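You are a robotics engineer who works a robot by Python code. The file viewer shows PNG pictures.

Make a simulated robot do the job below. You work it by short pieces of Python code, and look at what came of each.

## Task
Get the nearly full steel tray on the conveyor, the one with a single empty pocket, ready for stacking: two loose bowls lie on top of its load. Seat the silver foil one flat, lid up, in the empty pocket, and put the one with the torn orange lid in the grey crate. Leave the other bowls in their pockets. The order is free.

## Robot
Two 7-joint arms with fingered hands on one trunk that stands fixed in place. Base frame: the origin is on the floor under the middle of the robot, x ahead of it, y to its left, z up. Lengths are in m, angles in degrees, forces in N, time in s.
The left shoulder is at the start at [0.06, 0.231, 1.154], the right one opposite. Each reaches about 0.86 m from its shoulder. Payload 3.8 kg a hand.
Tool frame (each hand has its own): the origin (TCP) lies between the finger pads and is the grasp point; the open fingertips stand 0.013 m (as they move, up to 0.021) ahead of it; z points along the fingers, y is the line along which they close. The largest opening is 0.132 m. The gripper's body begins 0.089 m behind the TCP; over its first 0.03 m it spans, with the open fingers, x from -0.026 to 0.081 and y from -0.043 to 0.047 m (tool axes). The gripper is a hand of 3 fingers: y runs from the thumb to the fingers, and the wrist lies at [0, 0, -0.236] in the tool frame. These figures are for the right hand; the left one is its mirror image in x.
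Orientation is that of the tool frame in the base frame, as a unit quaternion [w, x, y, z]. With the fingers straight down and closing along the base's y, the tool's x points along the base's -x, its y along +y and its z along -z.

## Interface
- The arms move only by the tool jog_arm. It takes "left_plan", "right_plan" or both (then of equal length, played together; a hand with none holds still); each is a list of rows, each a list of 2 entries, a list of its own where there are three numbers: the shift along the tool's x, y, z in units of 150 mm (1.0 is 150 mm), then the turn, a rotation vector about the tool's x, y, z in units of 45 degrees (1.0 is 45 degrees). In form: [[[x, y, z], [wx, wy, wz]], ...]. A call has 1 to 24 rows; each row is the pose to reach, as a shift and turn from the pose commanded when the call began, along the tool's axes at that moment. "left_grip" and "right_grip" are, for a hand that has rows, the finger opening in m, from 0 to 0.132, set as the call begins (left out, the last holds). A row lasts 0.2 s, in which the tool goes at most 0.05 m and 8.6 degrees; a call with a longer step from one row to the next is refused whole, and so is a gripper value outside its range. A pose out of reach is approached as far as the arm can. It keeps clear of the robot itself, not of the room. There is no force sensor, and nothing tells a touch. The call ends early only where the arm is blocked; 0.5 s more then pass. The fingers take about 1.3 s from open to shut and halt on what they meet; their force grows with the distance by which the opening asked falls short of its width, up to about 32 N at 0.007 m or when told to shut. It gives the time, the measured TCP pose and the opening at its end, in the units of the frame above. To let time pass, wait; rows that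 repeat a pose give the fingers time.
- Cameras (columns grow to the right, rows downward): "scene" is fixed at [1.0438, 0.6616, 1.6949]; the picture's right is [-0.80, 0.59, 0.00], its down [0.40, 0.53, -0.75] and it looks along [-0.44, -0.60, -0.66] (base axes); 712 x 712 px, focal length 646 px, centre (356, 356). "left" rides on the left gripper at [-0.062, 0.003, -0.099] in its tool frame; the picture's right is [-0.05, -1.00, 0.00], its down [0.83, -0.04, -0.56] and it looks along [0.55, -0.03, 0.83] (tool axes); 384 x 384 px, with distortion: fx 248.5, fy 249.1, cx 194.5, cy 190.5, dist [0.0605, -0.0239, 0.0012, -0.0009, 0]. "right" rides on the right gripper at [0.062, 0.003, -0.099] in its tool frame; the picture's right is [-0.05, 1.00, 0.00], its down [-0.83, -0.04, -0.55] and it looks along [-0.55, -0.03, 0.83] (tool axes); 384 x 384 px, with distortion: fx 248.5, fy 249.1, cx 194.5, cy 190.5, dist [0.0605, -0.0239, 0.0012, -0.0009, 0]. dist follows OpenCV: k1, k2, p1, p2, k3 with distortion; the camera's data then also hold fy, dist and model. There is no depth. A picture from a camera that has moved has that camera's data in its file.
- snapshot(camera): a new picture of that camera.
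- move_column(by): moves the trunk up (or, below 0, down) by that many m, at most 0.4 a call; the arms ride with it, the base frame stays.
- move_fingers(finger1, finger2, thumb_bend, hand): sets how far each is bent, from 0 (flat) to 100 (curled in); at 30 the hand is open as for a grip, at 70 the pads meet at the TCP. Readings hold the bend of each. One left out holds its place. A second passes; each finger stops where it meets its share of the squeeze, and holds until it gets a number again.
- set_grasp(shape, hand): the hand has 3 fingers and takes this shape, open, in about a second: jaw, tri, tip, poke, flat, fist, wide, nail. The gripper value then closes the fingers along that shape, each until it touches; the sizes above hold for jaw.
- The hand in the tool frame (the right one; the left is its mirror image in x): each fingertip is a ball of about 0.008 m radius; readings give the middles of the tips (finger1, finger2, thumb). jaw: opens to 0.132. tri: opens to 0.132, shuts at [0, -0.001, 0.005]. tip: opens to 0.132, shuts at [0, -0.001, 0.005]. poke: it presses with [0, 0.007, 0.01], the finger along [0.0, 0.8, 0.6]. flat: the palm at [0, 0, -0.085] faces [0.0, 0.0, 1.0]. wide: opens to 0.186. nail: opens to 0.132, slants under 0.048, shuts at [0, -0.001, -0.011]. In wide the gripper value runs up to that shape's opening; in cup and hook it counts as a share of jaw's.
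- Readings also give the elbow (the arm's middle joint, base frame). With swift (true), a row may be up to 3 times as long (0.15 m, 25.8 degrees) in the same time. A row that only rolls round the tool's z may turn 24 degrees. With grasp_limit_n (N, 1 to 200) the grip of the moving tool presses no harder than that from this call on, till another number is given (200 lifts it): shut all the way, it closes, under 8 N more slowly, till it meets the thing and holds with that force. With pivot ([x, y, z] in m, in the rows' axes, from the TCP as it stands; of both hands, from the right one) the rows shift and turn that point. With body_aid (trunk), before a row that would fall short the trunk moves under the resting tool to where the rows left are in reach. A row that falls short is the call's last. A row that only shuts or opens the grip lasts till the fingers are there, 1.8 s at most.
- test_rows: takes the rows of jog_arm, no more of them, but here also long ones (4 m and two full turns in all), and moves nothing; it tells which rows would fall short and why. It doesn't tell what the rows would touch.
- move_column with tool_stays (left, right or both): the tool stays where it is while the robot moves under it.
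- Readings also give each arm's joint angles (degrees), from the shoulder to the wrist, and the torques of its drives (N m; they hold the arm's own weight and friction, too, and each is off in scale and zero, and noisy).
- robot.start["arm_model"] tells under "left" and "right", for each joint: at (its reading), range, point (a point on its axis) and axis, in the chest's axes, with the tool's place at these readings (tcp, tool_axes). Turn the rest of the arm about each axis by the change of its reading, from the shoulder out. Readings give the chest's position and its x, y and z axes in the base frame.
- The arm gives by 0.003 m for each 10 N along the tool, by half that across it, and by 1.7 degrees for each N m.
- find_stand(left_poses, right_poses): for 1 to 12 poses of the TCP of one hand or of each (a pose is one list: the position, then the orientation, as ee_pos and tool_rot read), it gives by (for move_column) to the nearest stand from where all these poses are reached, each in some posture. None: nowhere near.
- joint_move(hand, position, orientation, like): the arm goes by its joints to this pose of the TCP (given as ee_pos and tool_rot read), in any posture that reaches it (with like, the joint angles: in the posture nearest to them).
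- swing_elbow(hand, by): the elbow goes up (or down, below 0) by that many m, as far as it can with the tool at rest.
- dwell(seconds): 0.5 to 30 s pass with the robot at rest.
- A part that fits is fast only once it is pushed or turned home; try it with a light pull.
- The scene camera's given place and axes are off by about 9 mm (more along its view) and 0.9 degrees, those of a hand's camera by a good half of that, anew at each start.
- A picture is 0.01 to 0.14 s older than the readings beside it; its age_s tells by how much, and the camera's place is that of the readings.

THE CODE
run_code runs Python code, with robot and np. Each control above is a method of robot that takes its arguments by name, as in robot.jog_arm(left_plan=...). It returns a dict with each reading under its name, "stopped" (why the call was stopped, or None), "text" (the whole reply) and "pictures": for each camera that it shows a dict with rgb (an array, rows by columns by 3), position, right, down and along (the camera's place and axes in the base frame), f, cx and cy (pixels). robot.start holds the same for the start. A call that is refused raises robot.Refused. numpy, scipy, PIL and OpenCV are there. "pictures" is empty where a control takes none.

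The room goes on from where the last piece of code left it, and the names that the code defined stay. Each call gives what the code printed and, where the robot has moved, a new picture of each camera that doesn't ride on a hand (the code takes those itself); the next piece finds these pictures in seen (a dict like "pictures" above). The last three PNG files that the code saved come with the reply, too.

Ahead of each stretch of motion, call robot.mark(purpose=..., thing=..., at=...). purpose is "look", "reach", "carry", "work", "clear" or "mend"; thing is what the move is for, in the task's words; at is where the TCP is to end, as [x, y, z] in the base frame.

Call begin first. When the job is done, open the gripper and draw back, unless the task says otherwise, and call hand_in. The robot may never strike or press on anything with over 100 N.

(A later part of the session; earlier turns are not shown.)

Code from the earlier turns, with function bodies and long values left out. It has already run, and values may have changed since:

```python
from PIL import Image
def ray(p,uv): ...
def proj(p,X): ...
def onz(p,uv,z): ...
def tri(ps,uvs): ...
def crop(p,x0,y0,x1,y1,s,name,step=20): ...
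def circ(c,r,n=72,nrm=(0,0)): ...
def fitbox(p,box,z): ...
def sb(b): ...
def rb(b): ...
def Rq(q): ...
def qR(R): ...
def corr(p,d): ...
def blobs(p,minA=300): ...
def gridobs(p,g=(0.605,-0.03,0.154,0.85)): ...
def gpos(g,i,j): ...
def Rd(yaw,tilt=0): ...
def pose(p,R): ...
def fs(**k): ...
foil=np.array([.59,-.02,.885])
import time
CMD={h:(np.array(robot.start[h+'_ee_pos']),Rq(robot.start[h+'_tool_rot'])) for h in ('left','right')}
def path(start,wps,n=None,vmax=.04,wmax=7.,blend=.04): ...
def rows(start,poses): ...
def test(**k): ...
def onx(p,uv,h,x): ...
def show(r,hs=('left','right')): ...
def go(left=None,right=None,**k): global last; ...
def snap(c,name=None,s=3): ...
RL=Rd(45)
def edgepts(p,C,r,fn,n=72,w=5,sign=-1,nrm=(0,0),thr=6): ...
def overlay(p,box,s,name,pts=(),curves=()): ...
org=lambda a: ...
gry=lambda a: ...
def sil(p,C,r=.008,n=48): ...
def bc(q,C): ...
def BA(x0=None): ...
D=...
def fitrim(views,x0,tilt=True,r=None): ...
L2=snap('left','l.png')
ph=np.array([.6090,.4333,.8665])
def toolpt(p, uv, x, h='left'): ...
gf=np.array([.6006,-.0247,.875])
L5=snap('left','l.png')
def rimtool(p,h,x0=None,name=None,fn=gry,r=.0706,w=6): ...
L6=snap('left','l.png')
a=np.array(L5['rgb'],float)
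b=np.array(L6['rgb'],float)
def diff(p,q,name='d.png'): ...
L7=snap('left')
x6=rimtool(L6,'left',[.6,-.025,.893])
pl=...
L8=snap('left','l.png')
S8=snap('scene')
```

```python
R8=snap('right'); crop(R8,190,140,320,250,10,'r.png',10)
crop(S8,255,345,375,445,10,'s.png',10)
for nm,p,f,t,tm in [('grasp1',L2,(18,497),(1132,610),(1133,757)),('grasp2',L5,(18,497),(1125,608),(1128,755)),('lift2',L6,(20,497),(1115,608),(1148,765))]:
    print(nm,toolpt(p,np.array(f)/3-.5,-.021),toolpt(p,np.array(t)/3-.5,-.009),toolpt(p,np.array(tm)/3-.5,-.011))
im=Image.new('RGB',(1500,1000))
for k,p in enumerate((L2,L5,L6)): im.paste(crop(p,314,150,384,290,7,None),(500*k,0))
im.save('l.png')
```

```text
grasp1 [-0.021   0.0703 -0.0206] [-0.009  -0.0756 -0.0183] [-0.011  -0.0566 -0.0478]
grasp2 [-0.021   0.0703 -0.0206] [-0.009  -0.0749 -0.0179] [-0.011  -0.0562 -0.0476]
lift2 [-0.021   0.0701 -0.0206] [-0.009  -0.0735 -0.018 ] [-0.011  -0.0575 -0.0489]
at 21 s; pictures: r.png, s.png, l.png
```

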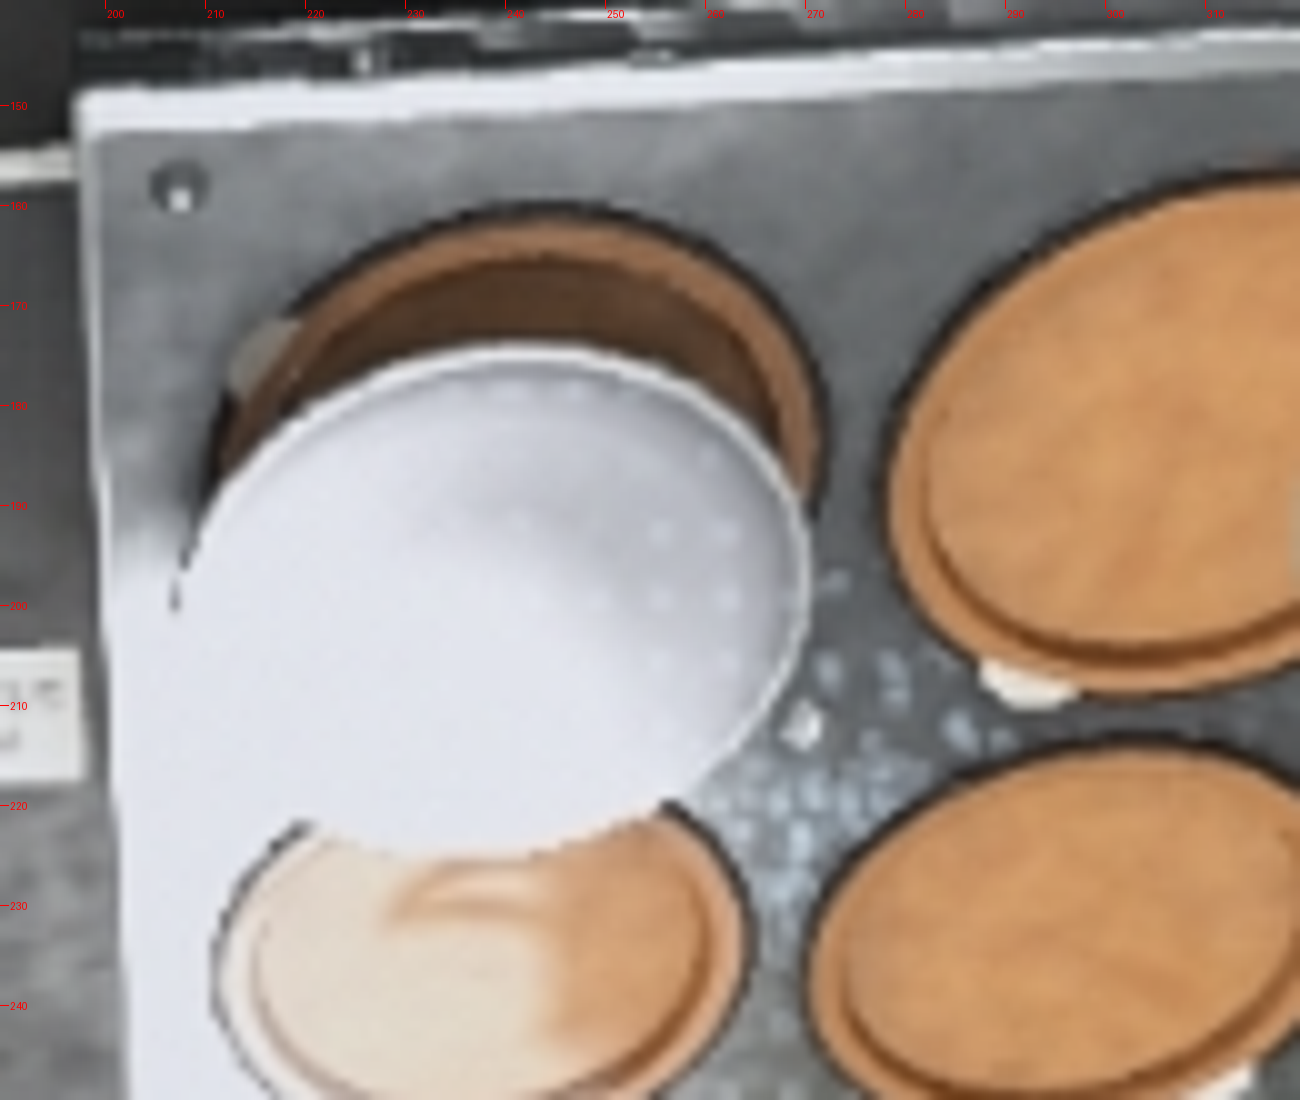

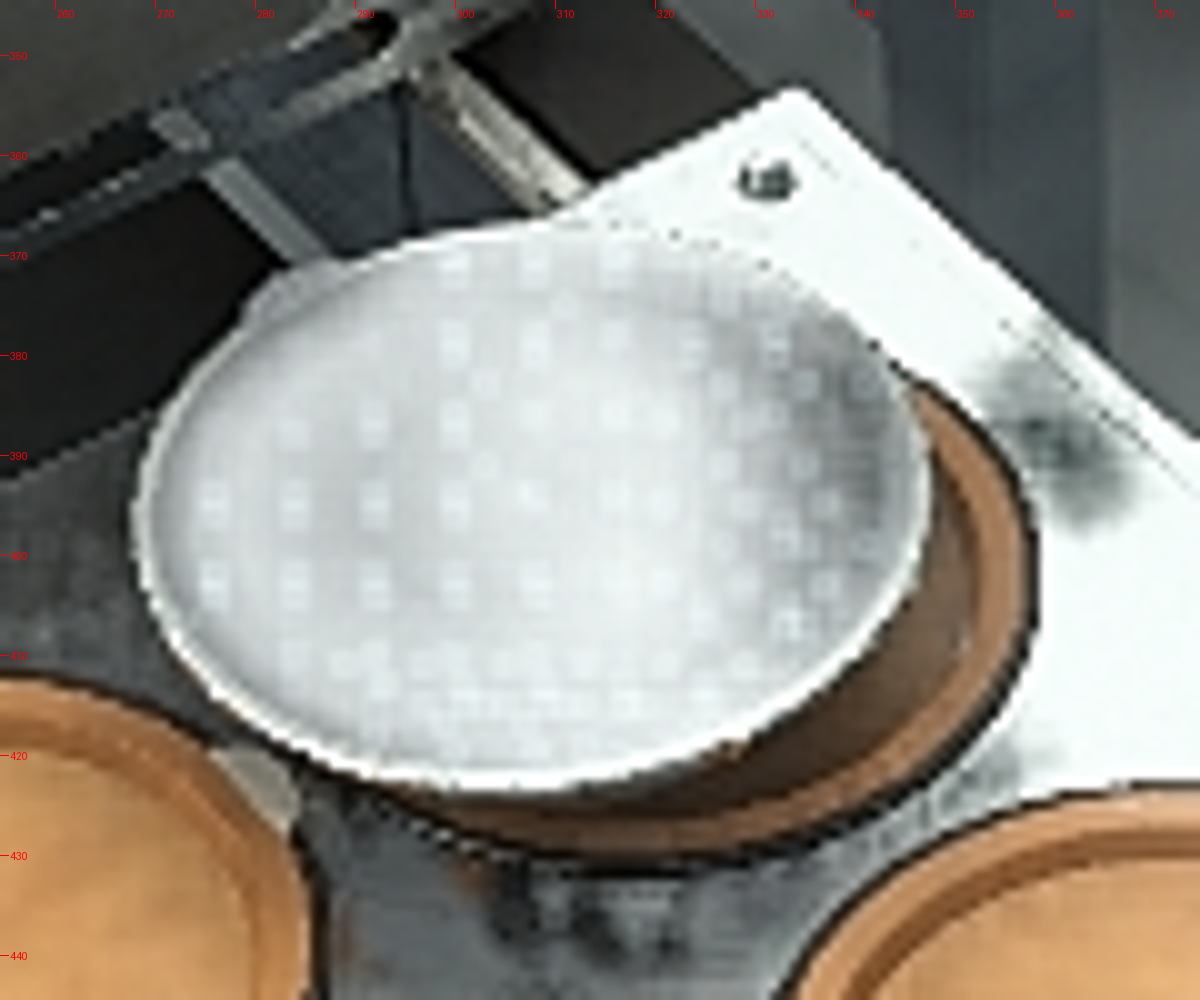

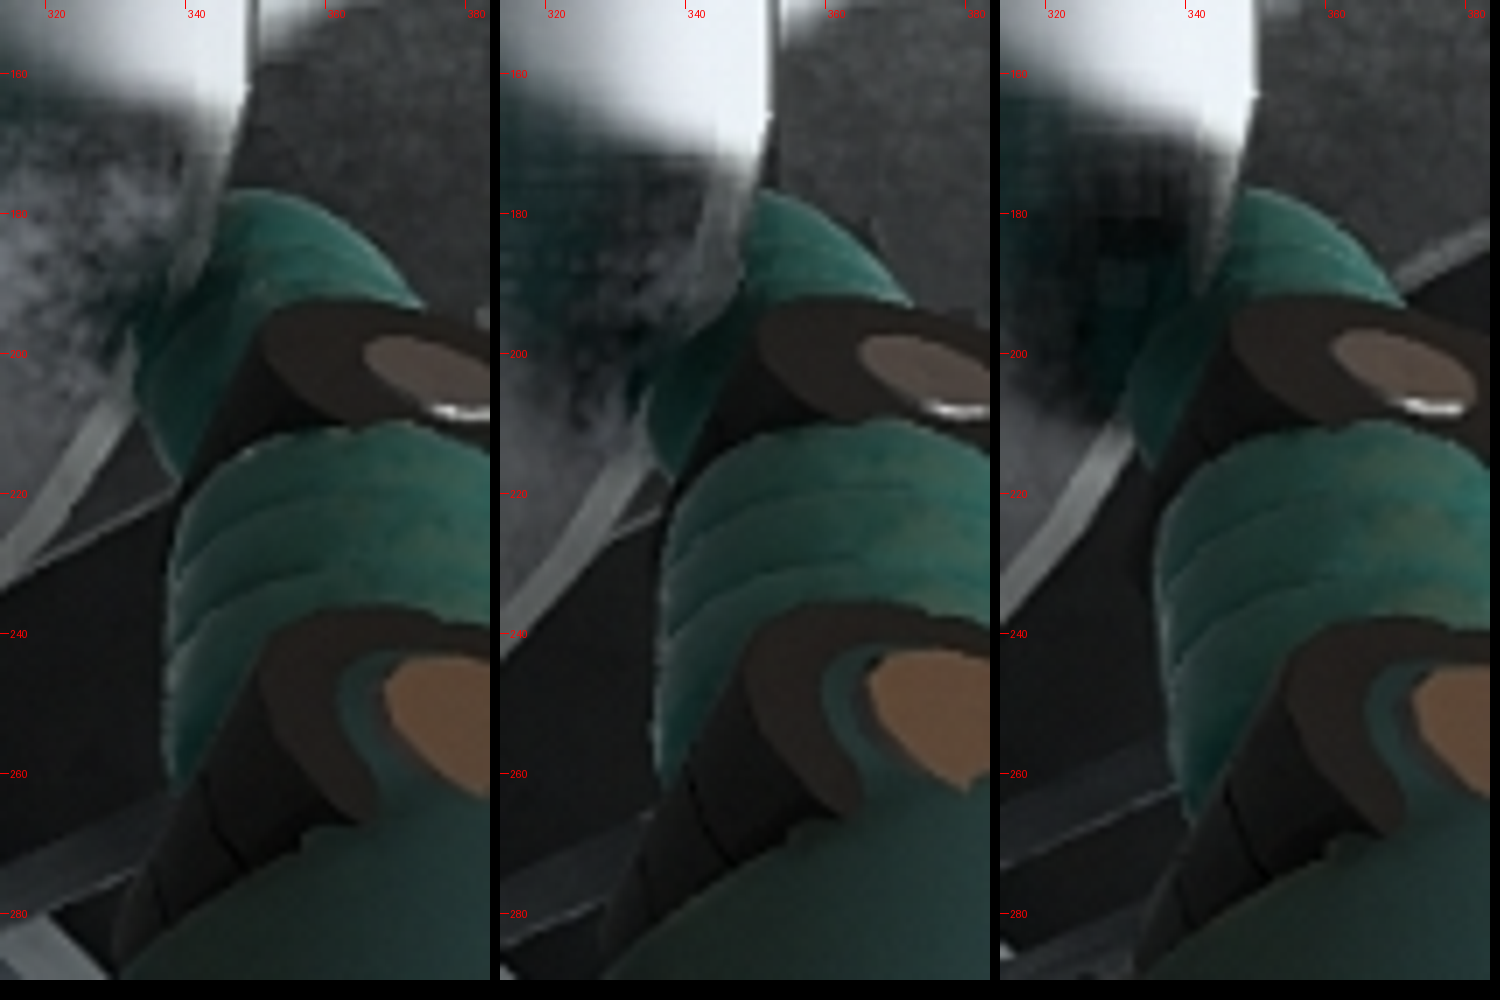

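```python
fs2=np.array([(131,520),(150,425),(215,335),(440,232),(650,226),(765,265),(870,345),(932,480),(905,585),(810,690),(700,755),(520,795),(380,780),(250,725),(160,630)])/10+[255,345]-.5
fr2=np.array([(530,340),(380,370),(240,465),(180,580),(680,380),(780,470),(812,580),(780,700),(660,810),(480,858)])/10+[190,140]-.5
xf=fitrim([(corr(S8,D['scene']),fs2),(corr(R8,D['right']),fr2)],foil,True)
RL=Rd(135); foil=np.array([xf[0],xf[1],.885])
pre=foil+[0,0,.05]
pl=path(CMD['left'],[(np.array([.609,.41,.945]),Rd(52)),(np.array([.612,.25,.97]),Rd(85)),(foil+[0,.03,.07],Rd(130)),(pre,RL)],vmax=.045,wmax=7.5,blend=.025)
print(len(pl),np.array([p for p,R in pl]).round(3)[:,1:].tolist()); t=test(left=pl); print(t)
assert t.startswith('every')
robot.mark(purpose='mend',thing='silver foil bowl',at=foil.tolist())
go(left=pl,left_grip=.168)
L9=snap('left','l.png')
```

```text
[ 0.625  -0.0316  0.8825  0.071   0.001  -0.0027] rms 0.32
15 [[0.429, 0.909], [0.415, 0.933], [0.384, 0.949], [0.349, 0.954], [0.314, 0.96], [0.279, 0.965], [0.243, 0.969], [0.203, 0.967], [0.163, 0.965], [0.122, 0.962], [0.082, 0.96], [0.042, 0.958], [0.002, 0.953], [-0.023, 0.94], [-0.032, 0.935]]
every row is in reach
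left fingertips at the last pose, as now bent (base frame): [[0.611, -0.028, 0.93], [0.627, -0.046, 0.93], [0.635, -0.021, 0.931]]
t 24.4 stopped None chest [0.0246, 0.0004, 1.1255]
left [0.6232, -0.0329, 0.9359] cmd [ 0.625  -0.0316  0.935 ] rot err [-0.  -0.1 -0.1] w 0.1675 wide [13.0, 13.0, 2.0] 
  tips [[-0.0125, 0.0917, -0.0059], [0.0118, 0.0922, -0.0067], [-0.0001, -0.0928, -0.0077]] 
  q [127.3, 11.7, -119.9, 29.7, -41.3, 81.2, 80.8] elbow [0.3709, 0.1227, 1.195] 
  tq [20.18, 6.52, 2.6, -3.7, 0.0, -0.08, 0.03]
at 24 s; pictures: scene, l.png
```

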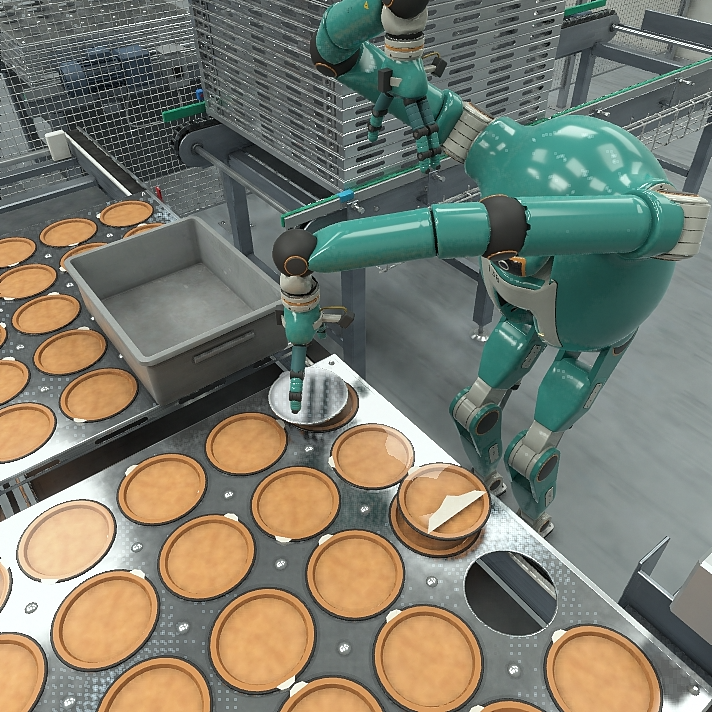

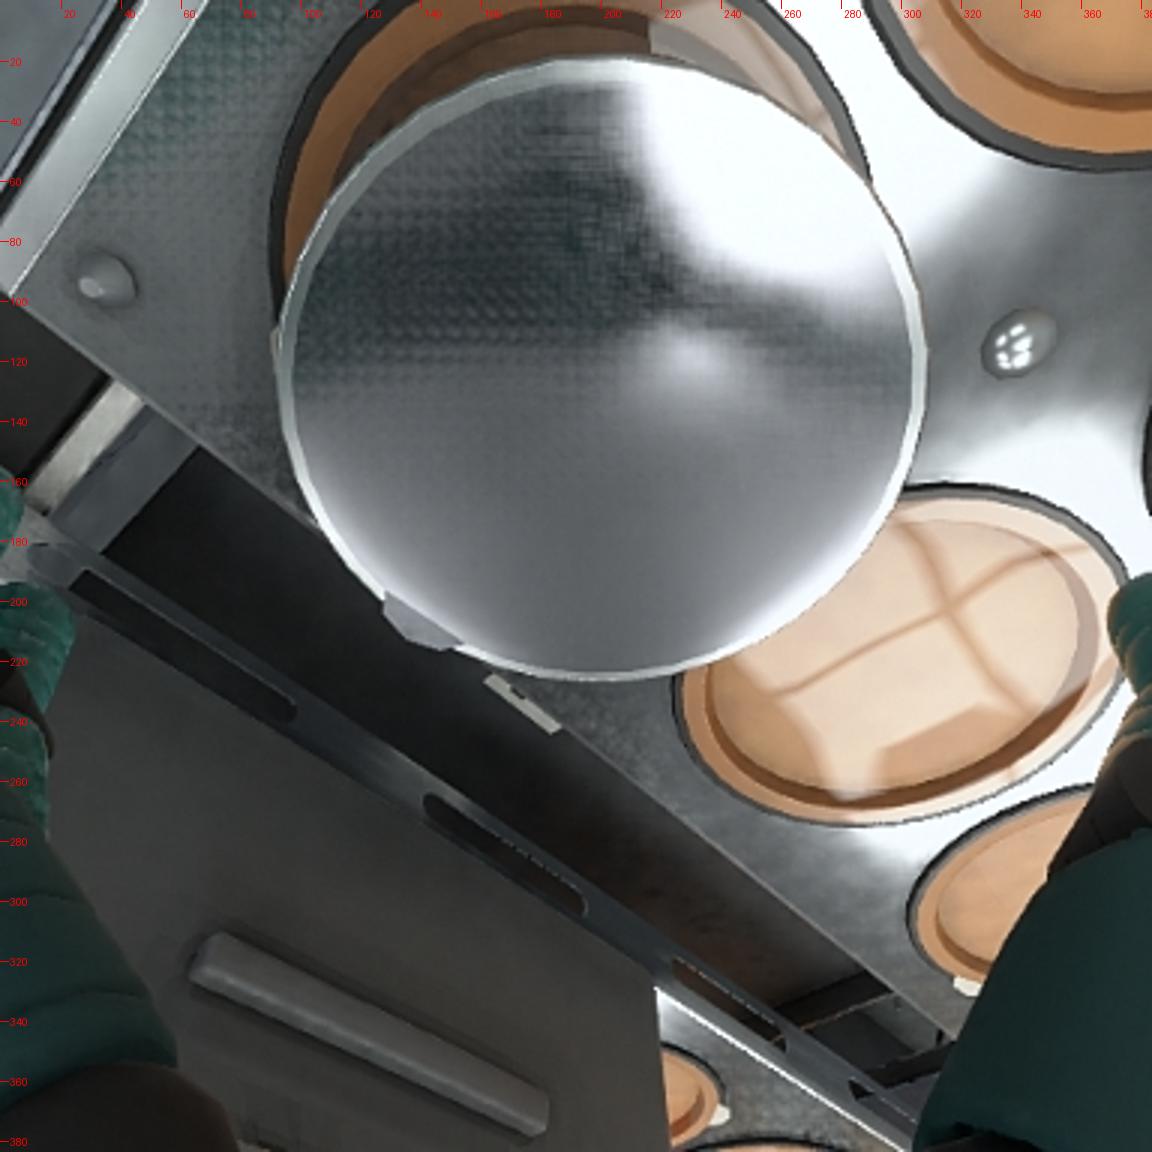

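```python
L9c=corr(L9,D['left'])
fe9=np.array([(580,58),(650,55),(745,86),(830,138),(872,190),(915,270),(929,350),(922,440),(900,505),(820,600),(720,660),(600,681),(500,667),(340,550),(295,470),(276,370),(290,275),(340,185),(410,118),(500,75)])/3-.5
xf=fitrim([(L9c,fe9)],foil,False,.070); print('pin',onz(L9c,[(104/3,284/3)],.857),'bolt',onz(L9c,[(1019/3,343/3)],.856))
gf=np.array([(xf[0]+.625)/2+.001,(xf[1]-.0316)/2+.0007,.8735]); print(gf)
assert np.linalg.norm(gf[:2]-foil[:2])<.004
robot.mark(purpose='mend',thing='silver foil bowl',at=gf.tolist())
go(left=path(CMD['left'],[(gf,RL)],n=5),left_grip=.162)
go(left=[CMD['left']],left_grip=0.0,grasp_limit_n=12)
La=snap('left')
r=robot.dwell(seconds=1.0); show(r,['left'])
Lb=snap('left','l.png'); diff(La,Lb)
```

```text
[ 0.6228 -0.0274  0.8854  0.07    0.      0.    ] rms 0.6
pin [[ 0.52743014 -0.09396178  0.857     ]] bolt [[0.68168137 0.05653413 0.856     ]]
[ 0.62491308 -0.02879532  0.8735    ]
t 25.8 stopped None chest [0.0245, 0.0004, 1.1255]
left [0.6229, -0.0282, 0.8735] cmd [ 0.6249 -0.0288  0.8735] rot err [-0.  -0.1  0. ] w 0.1623 wide [16.0, 16.0, 5.0] 
  tips [[-0.0123, 0.0884, -0.0036], [0.0129, 0.0883, -0.004], [0.0004, -0.0902, -0.0059]] 
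  q [122.1, 10.7, -120.6, 31.1, -43.2, 75.3, 81.4] elbow [0.3743, 0.1289, 1.1636] 
  tq [19.73, 5.15, 2.4, -4.18, -0.04, -0.08, 0.02]
t 27.1 stopped None chest [0.0245, 0.0004, 1.1255]
left [0.623, -0.0285, 0.874] cmd [ 0.6249 -0.0288  0.8735] rot err [0. 0. 0.] w 0.1412 wide [28.0, 27.0, 25.0] 
  tips [[-0.0117, 0.0758, 0.0038], [0.0113, 0.0769, 0.0028], [-0.0013, -0.0804, 0.0008]] 
  q [122.2, 10.7, -120.6, 31.1, -43.2, 75.3, 81.4] elbow [0.3743, 0.1289, 1.1636] 
  tq [19.3, 6.15, 2.07, -3.89, -0.04, 0.16, 0.03]
t 28.1 stopped None chest [0.0245, 0.0004, 1.1255]
left [0.6228, -0.0294, 0.873] cmd [ 0.6249 -0.0288  0.8735] rot err [ 0.1 -0.1  0. ] w 0.1359 wide [29.0, 28.0, 31.0] 
  tips [[-0.0119, 0.0749, 0.0037], [0.0113, 0.0769, 0.0028], [0.0003, -0.0798, 0.0008]] 
  q [122.2, 10.7, -120.6, 31.0, -43.2, 75.3, 81.4] elbow [0.3718, 0.1282, 1.1655] 
  tq [18.36, 5.0, 1.92, -3.0, 0.1, 0.18, 0.05]
at 28 s; pictures: scene, l.png, d.png
```

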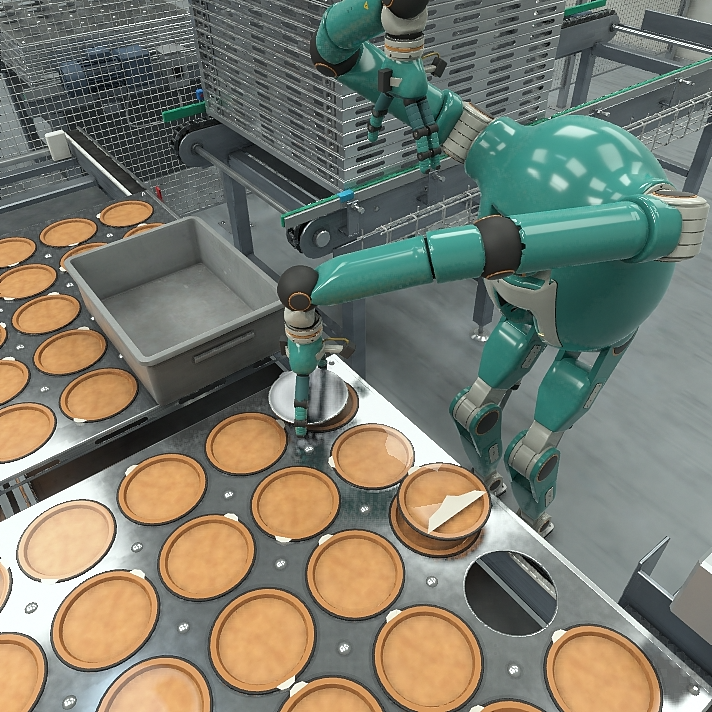

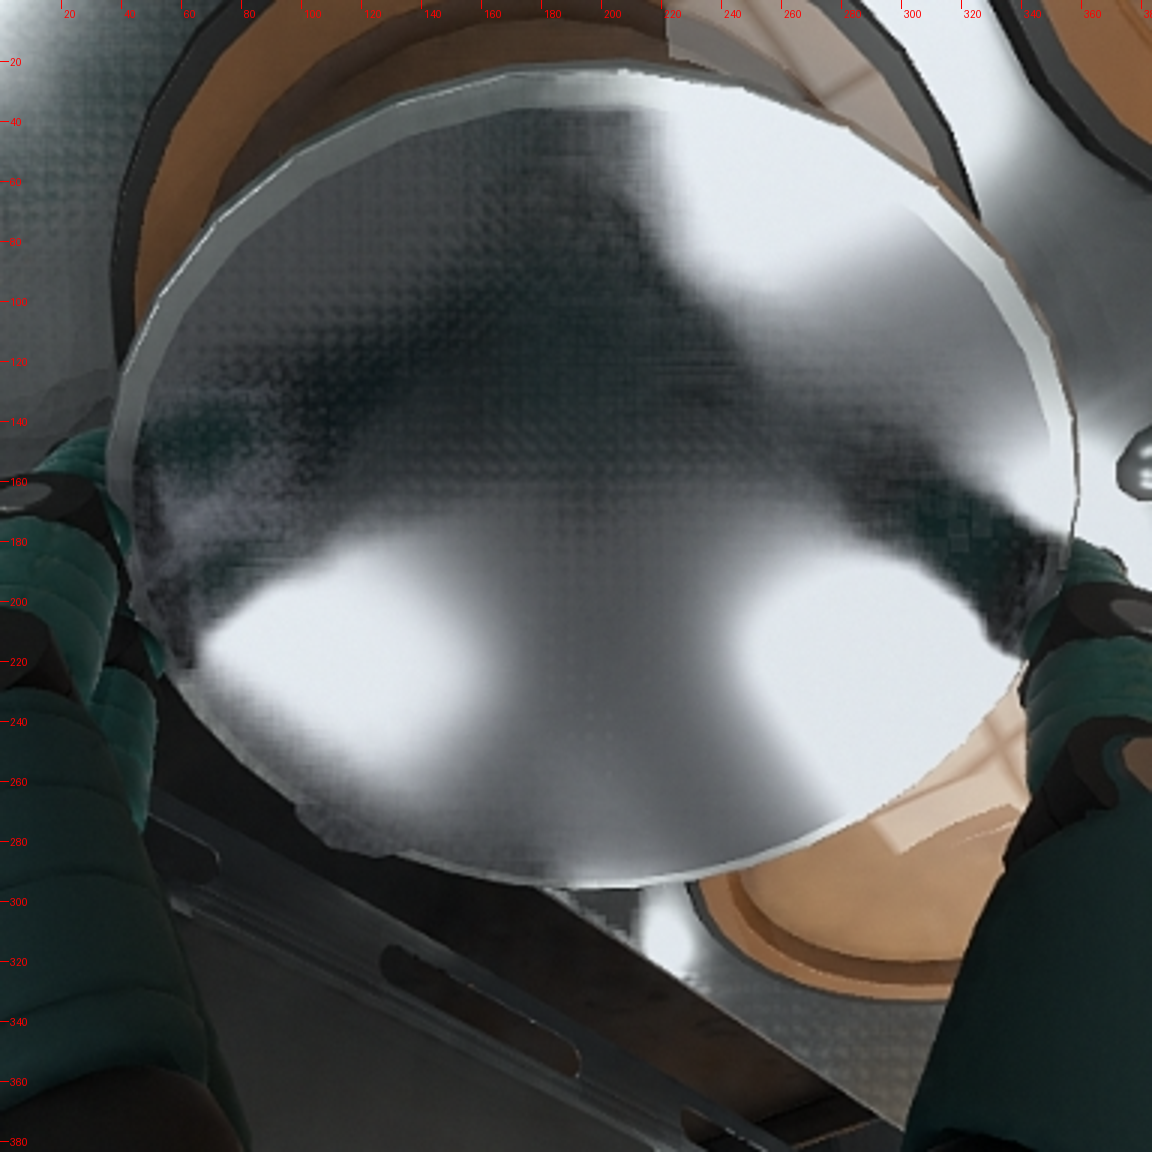

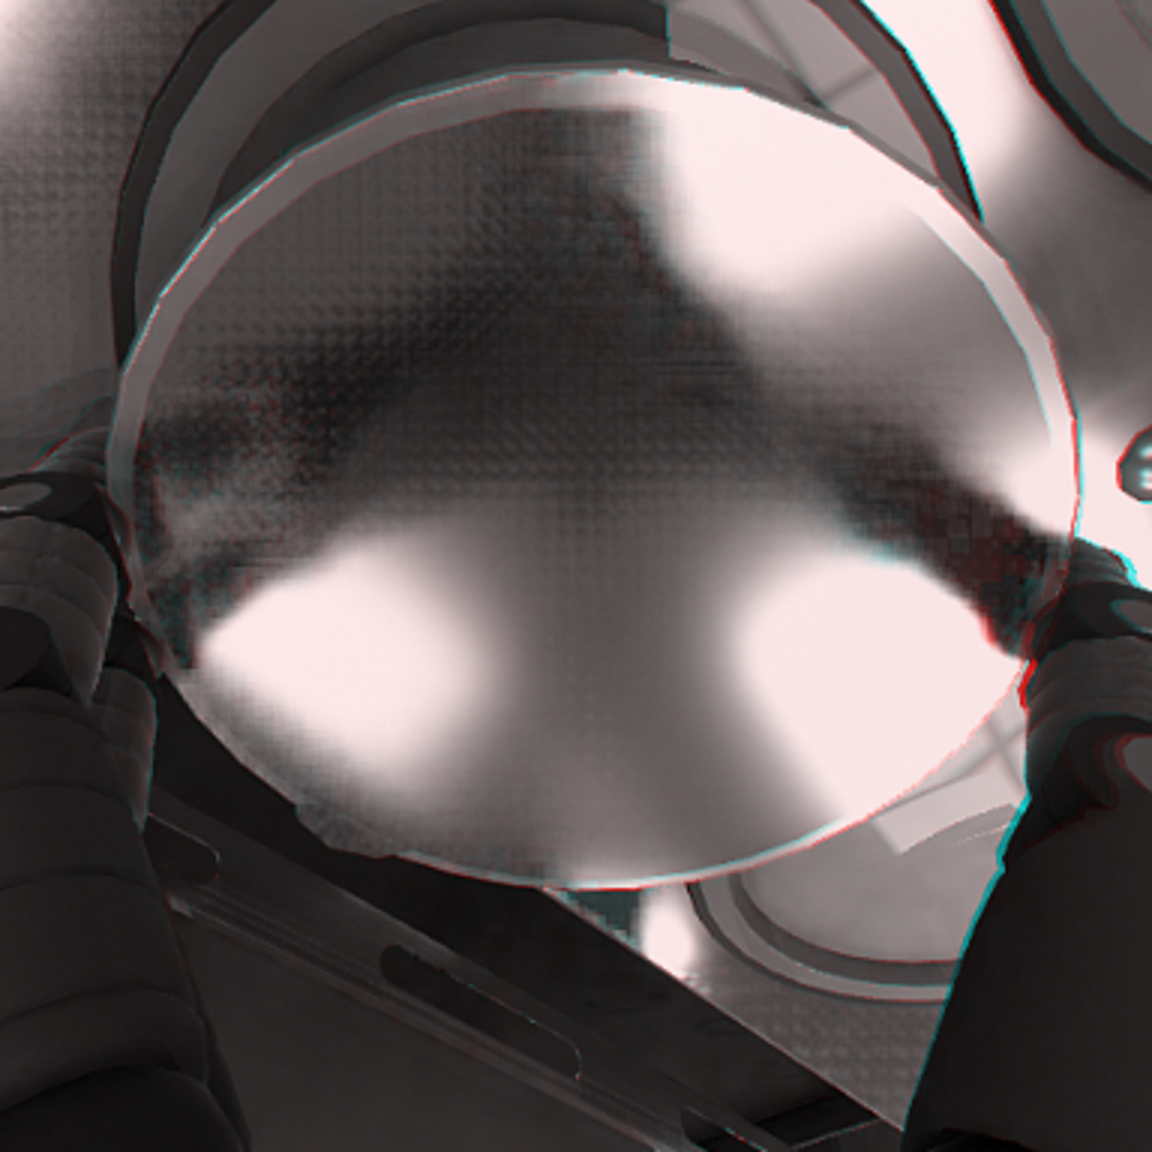

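```python
r=robot.dwell(seconds=1.0); show(r,['left'])
Lc=snap('left'); diff(Lb,Lc)
def strip(ps,box=(314,150,384,290),s=5,name='l.png'):
    w=(box[2]-box[0])*s+6; im=Image.new('RGB',(w*len(ps),(box[3]-box[1])*s))
    for k,p in enumerate(ps):
        q=dict(p); q['rgb']=(255*(p['rgb']/255.)**.65).astype(np.uint8); im.paste(crop(q,*box,s,None),(w*k,0))
    im.save(name)
strip([La,Lb,Lc],s=7)
```

```text
t 29.1 stopped None chest [0.0245, 0.0004, 1.1255]
left [0.6227, -0.0294, 0.873] cmd [ 0.6249 -0.0288  0.8735] rot err [ 0.1 -0.1  0. ] w 0.1359 wide [29.0, 28.0, 31.0] 
  tips [[-0.0119, 0.0749, 0.0037], [0.0113, 0.0769, 0.0028], [0.0003, -0.0798, 0.0008]] 
  q [122.2, 10.7, -120.6, 31.0, -43.2, 75.3, 81.4] elbow [0.3718, 0.1282, 1.1655] 
  tq [18.07, 5.07, 2.28, -3.04, 0.08, 0.23, 0.09]
at 29 s; pictures: scene, d.png, l.png
```

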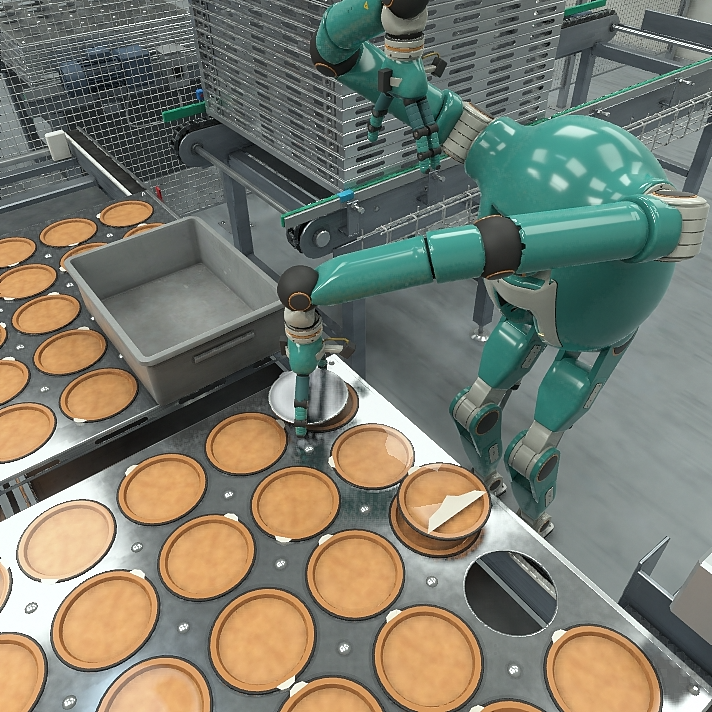

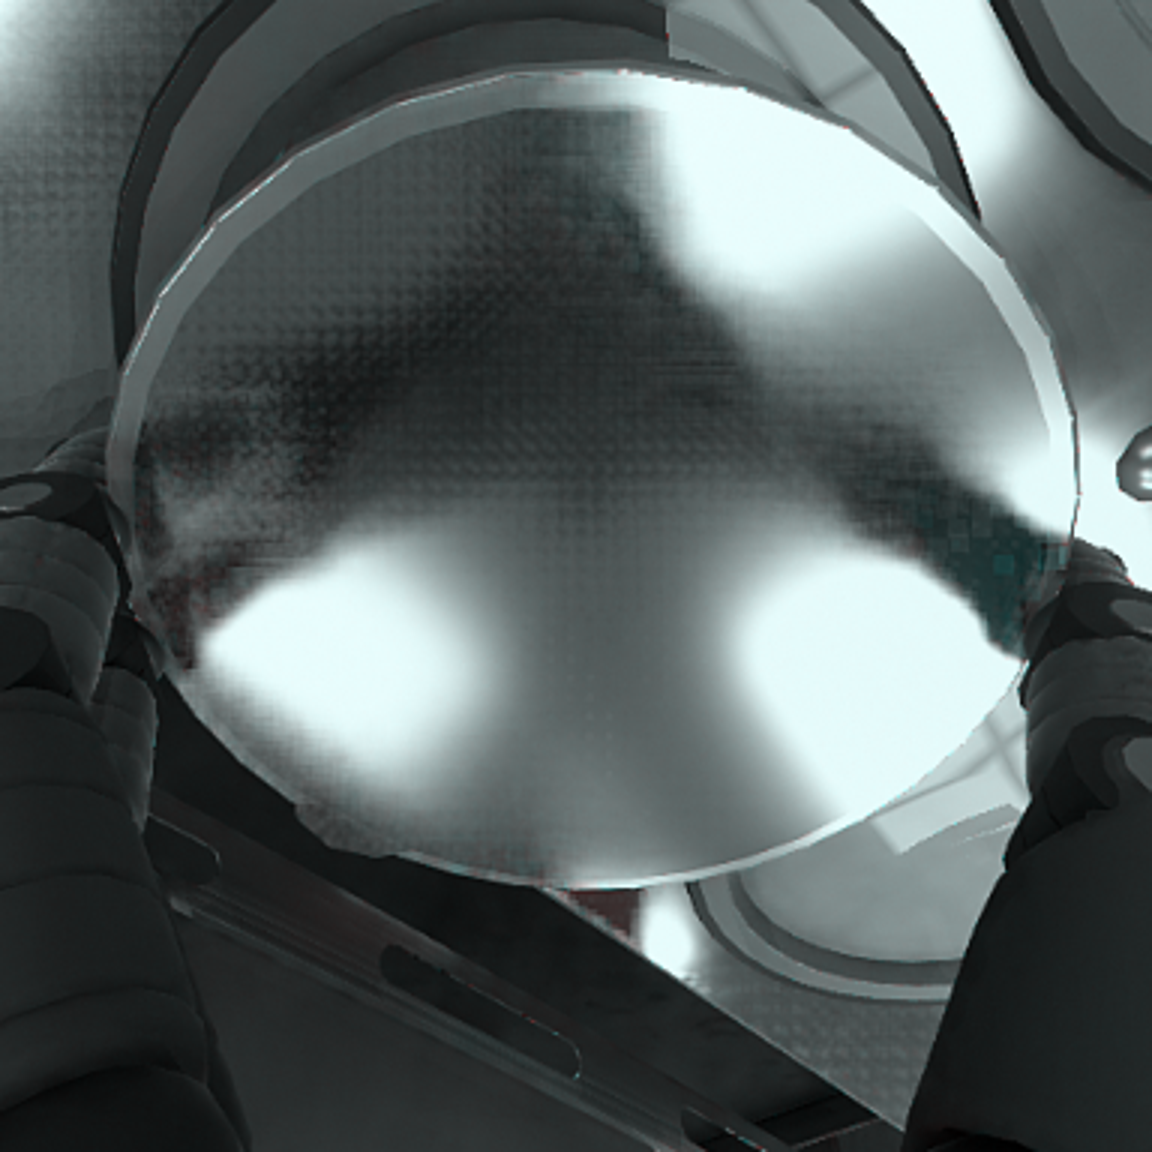

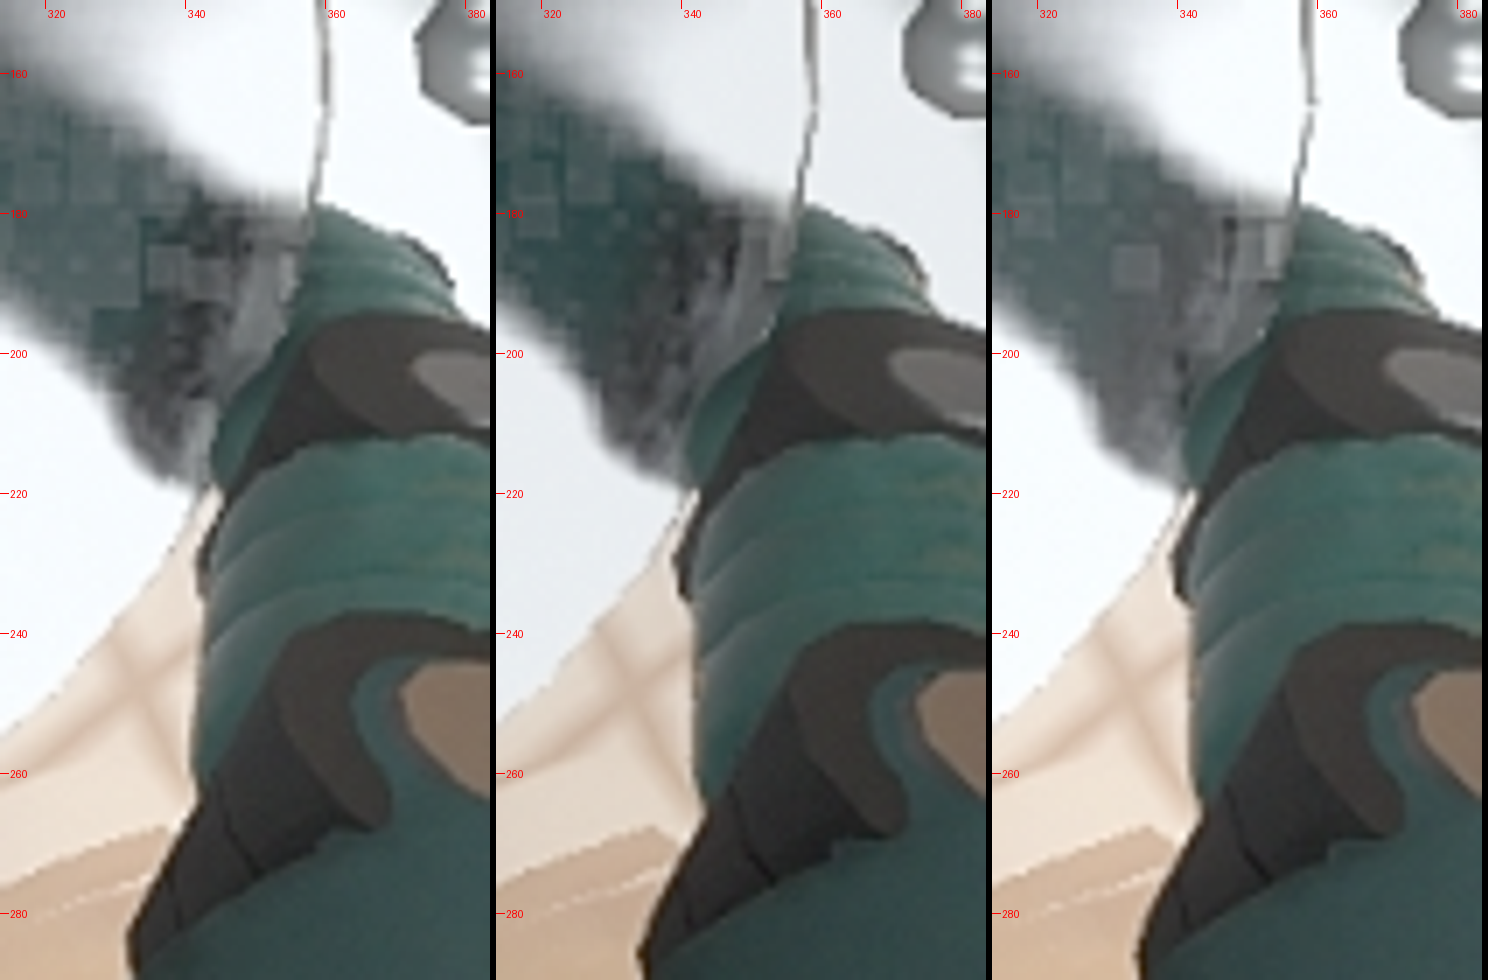

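```python
robot.mark(purpose='carry',thing='silver foil bowl',at=ph.tolist())
go(left=[(gf+[0,0,z],RL) for z in (.002,.005,.008)])
Ld=snap('left')
r=robot.dwell(seconds=1.5); show(r,['left'])
Le=snap('left'); diff(Ld,Le); diff(Lc,Le,'d2.png')
strip([Lc,Ld,Le],s=7)
```

```text
t 30.2 stopped None chest [0.0248, 0.0004, 1.1255]
left [0.6244, -0.0279, 0.8825] cmd [ 0.6249 -0.0288  0.8815] rot err [-0.  -0.1  0. ] w 0.1316 wide [29.0, 28.0, 31.0] 
  tips [[-0.0119, 0.0749, 0.0037], [0.0113, 0.0769, 0.0028], [0.0003, -0.0798, 0.0008]] 
  q [122.8, 11.0, -120.3, 30.9, -43.1, 76.2, 81.2] elbow [0.3752, 0.1279, 1.1703] 
  tq [21.34, 6.44, 2.92, -4.81, 0.03, 0.07, -0.01]
t 31.7 stopped None chest [0.0246, 0.0004, 1.1255]
left [0.6244, -0.028, 0.883] cmd [ 0.6249 -0.0288  0.8815] rot err [ 0.3  0.  -0.1] w 0.1311 wide [30.0, 29.0, 31.0] 
  tips [[-0.0117, 0.0735, 0.0039], [0.0119, 0.0762, 0.0038], [0.0007, -0.0791, 0.0018]] 
  q [122.9, 11.0, -120.4, 31.0, -43.2, 76.1, 81.4] elbow [0.3739, 0.1291, 1.1706] 
  tq [19.94, 5.56, 2.82, -4.3, 0.03, -0.05, 0.07]
at 32 s; pictures: scene, d.png, d2.png, l.png
```

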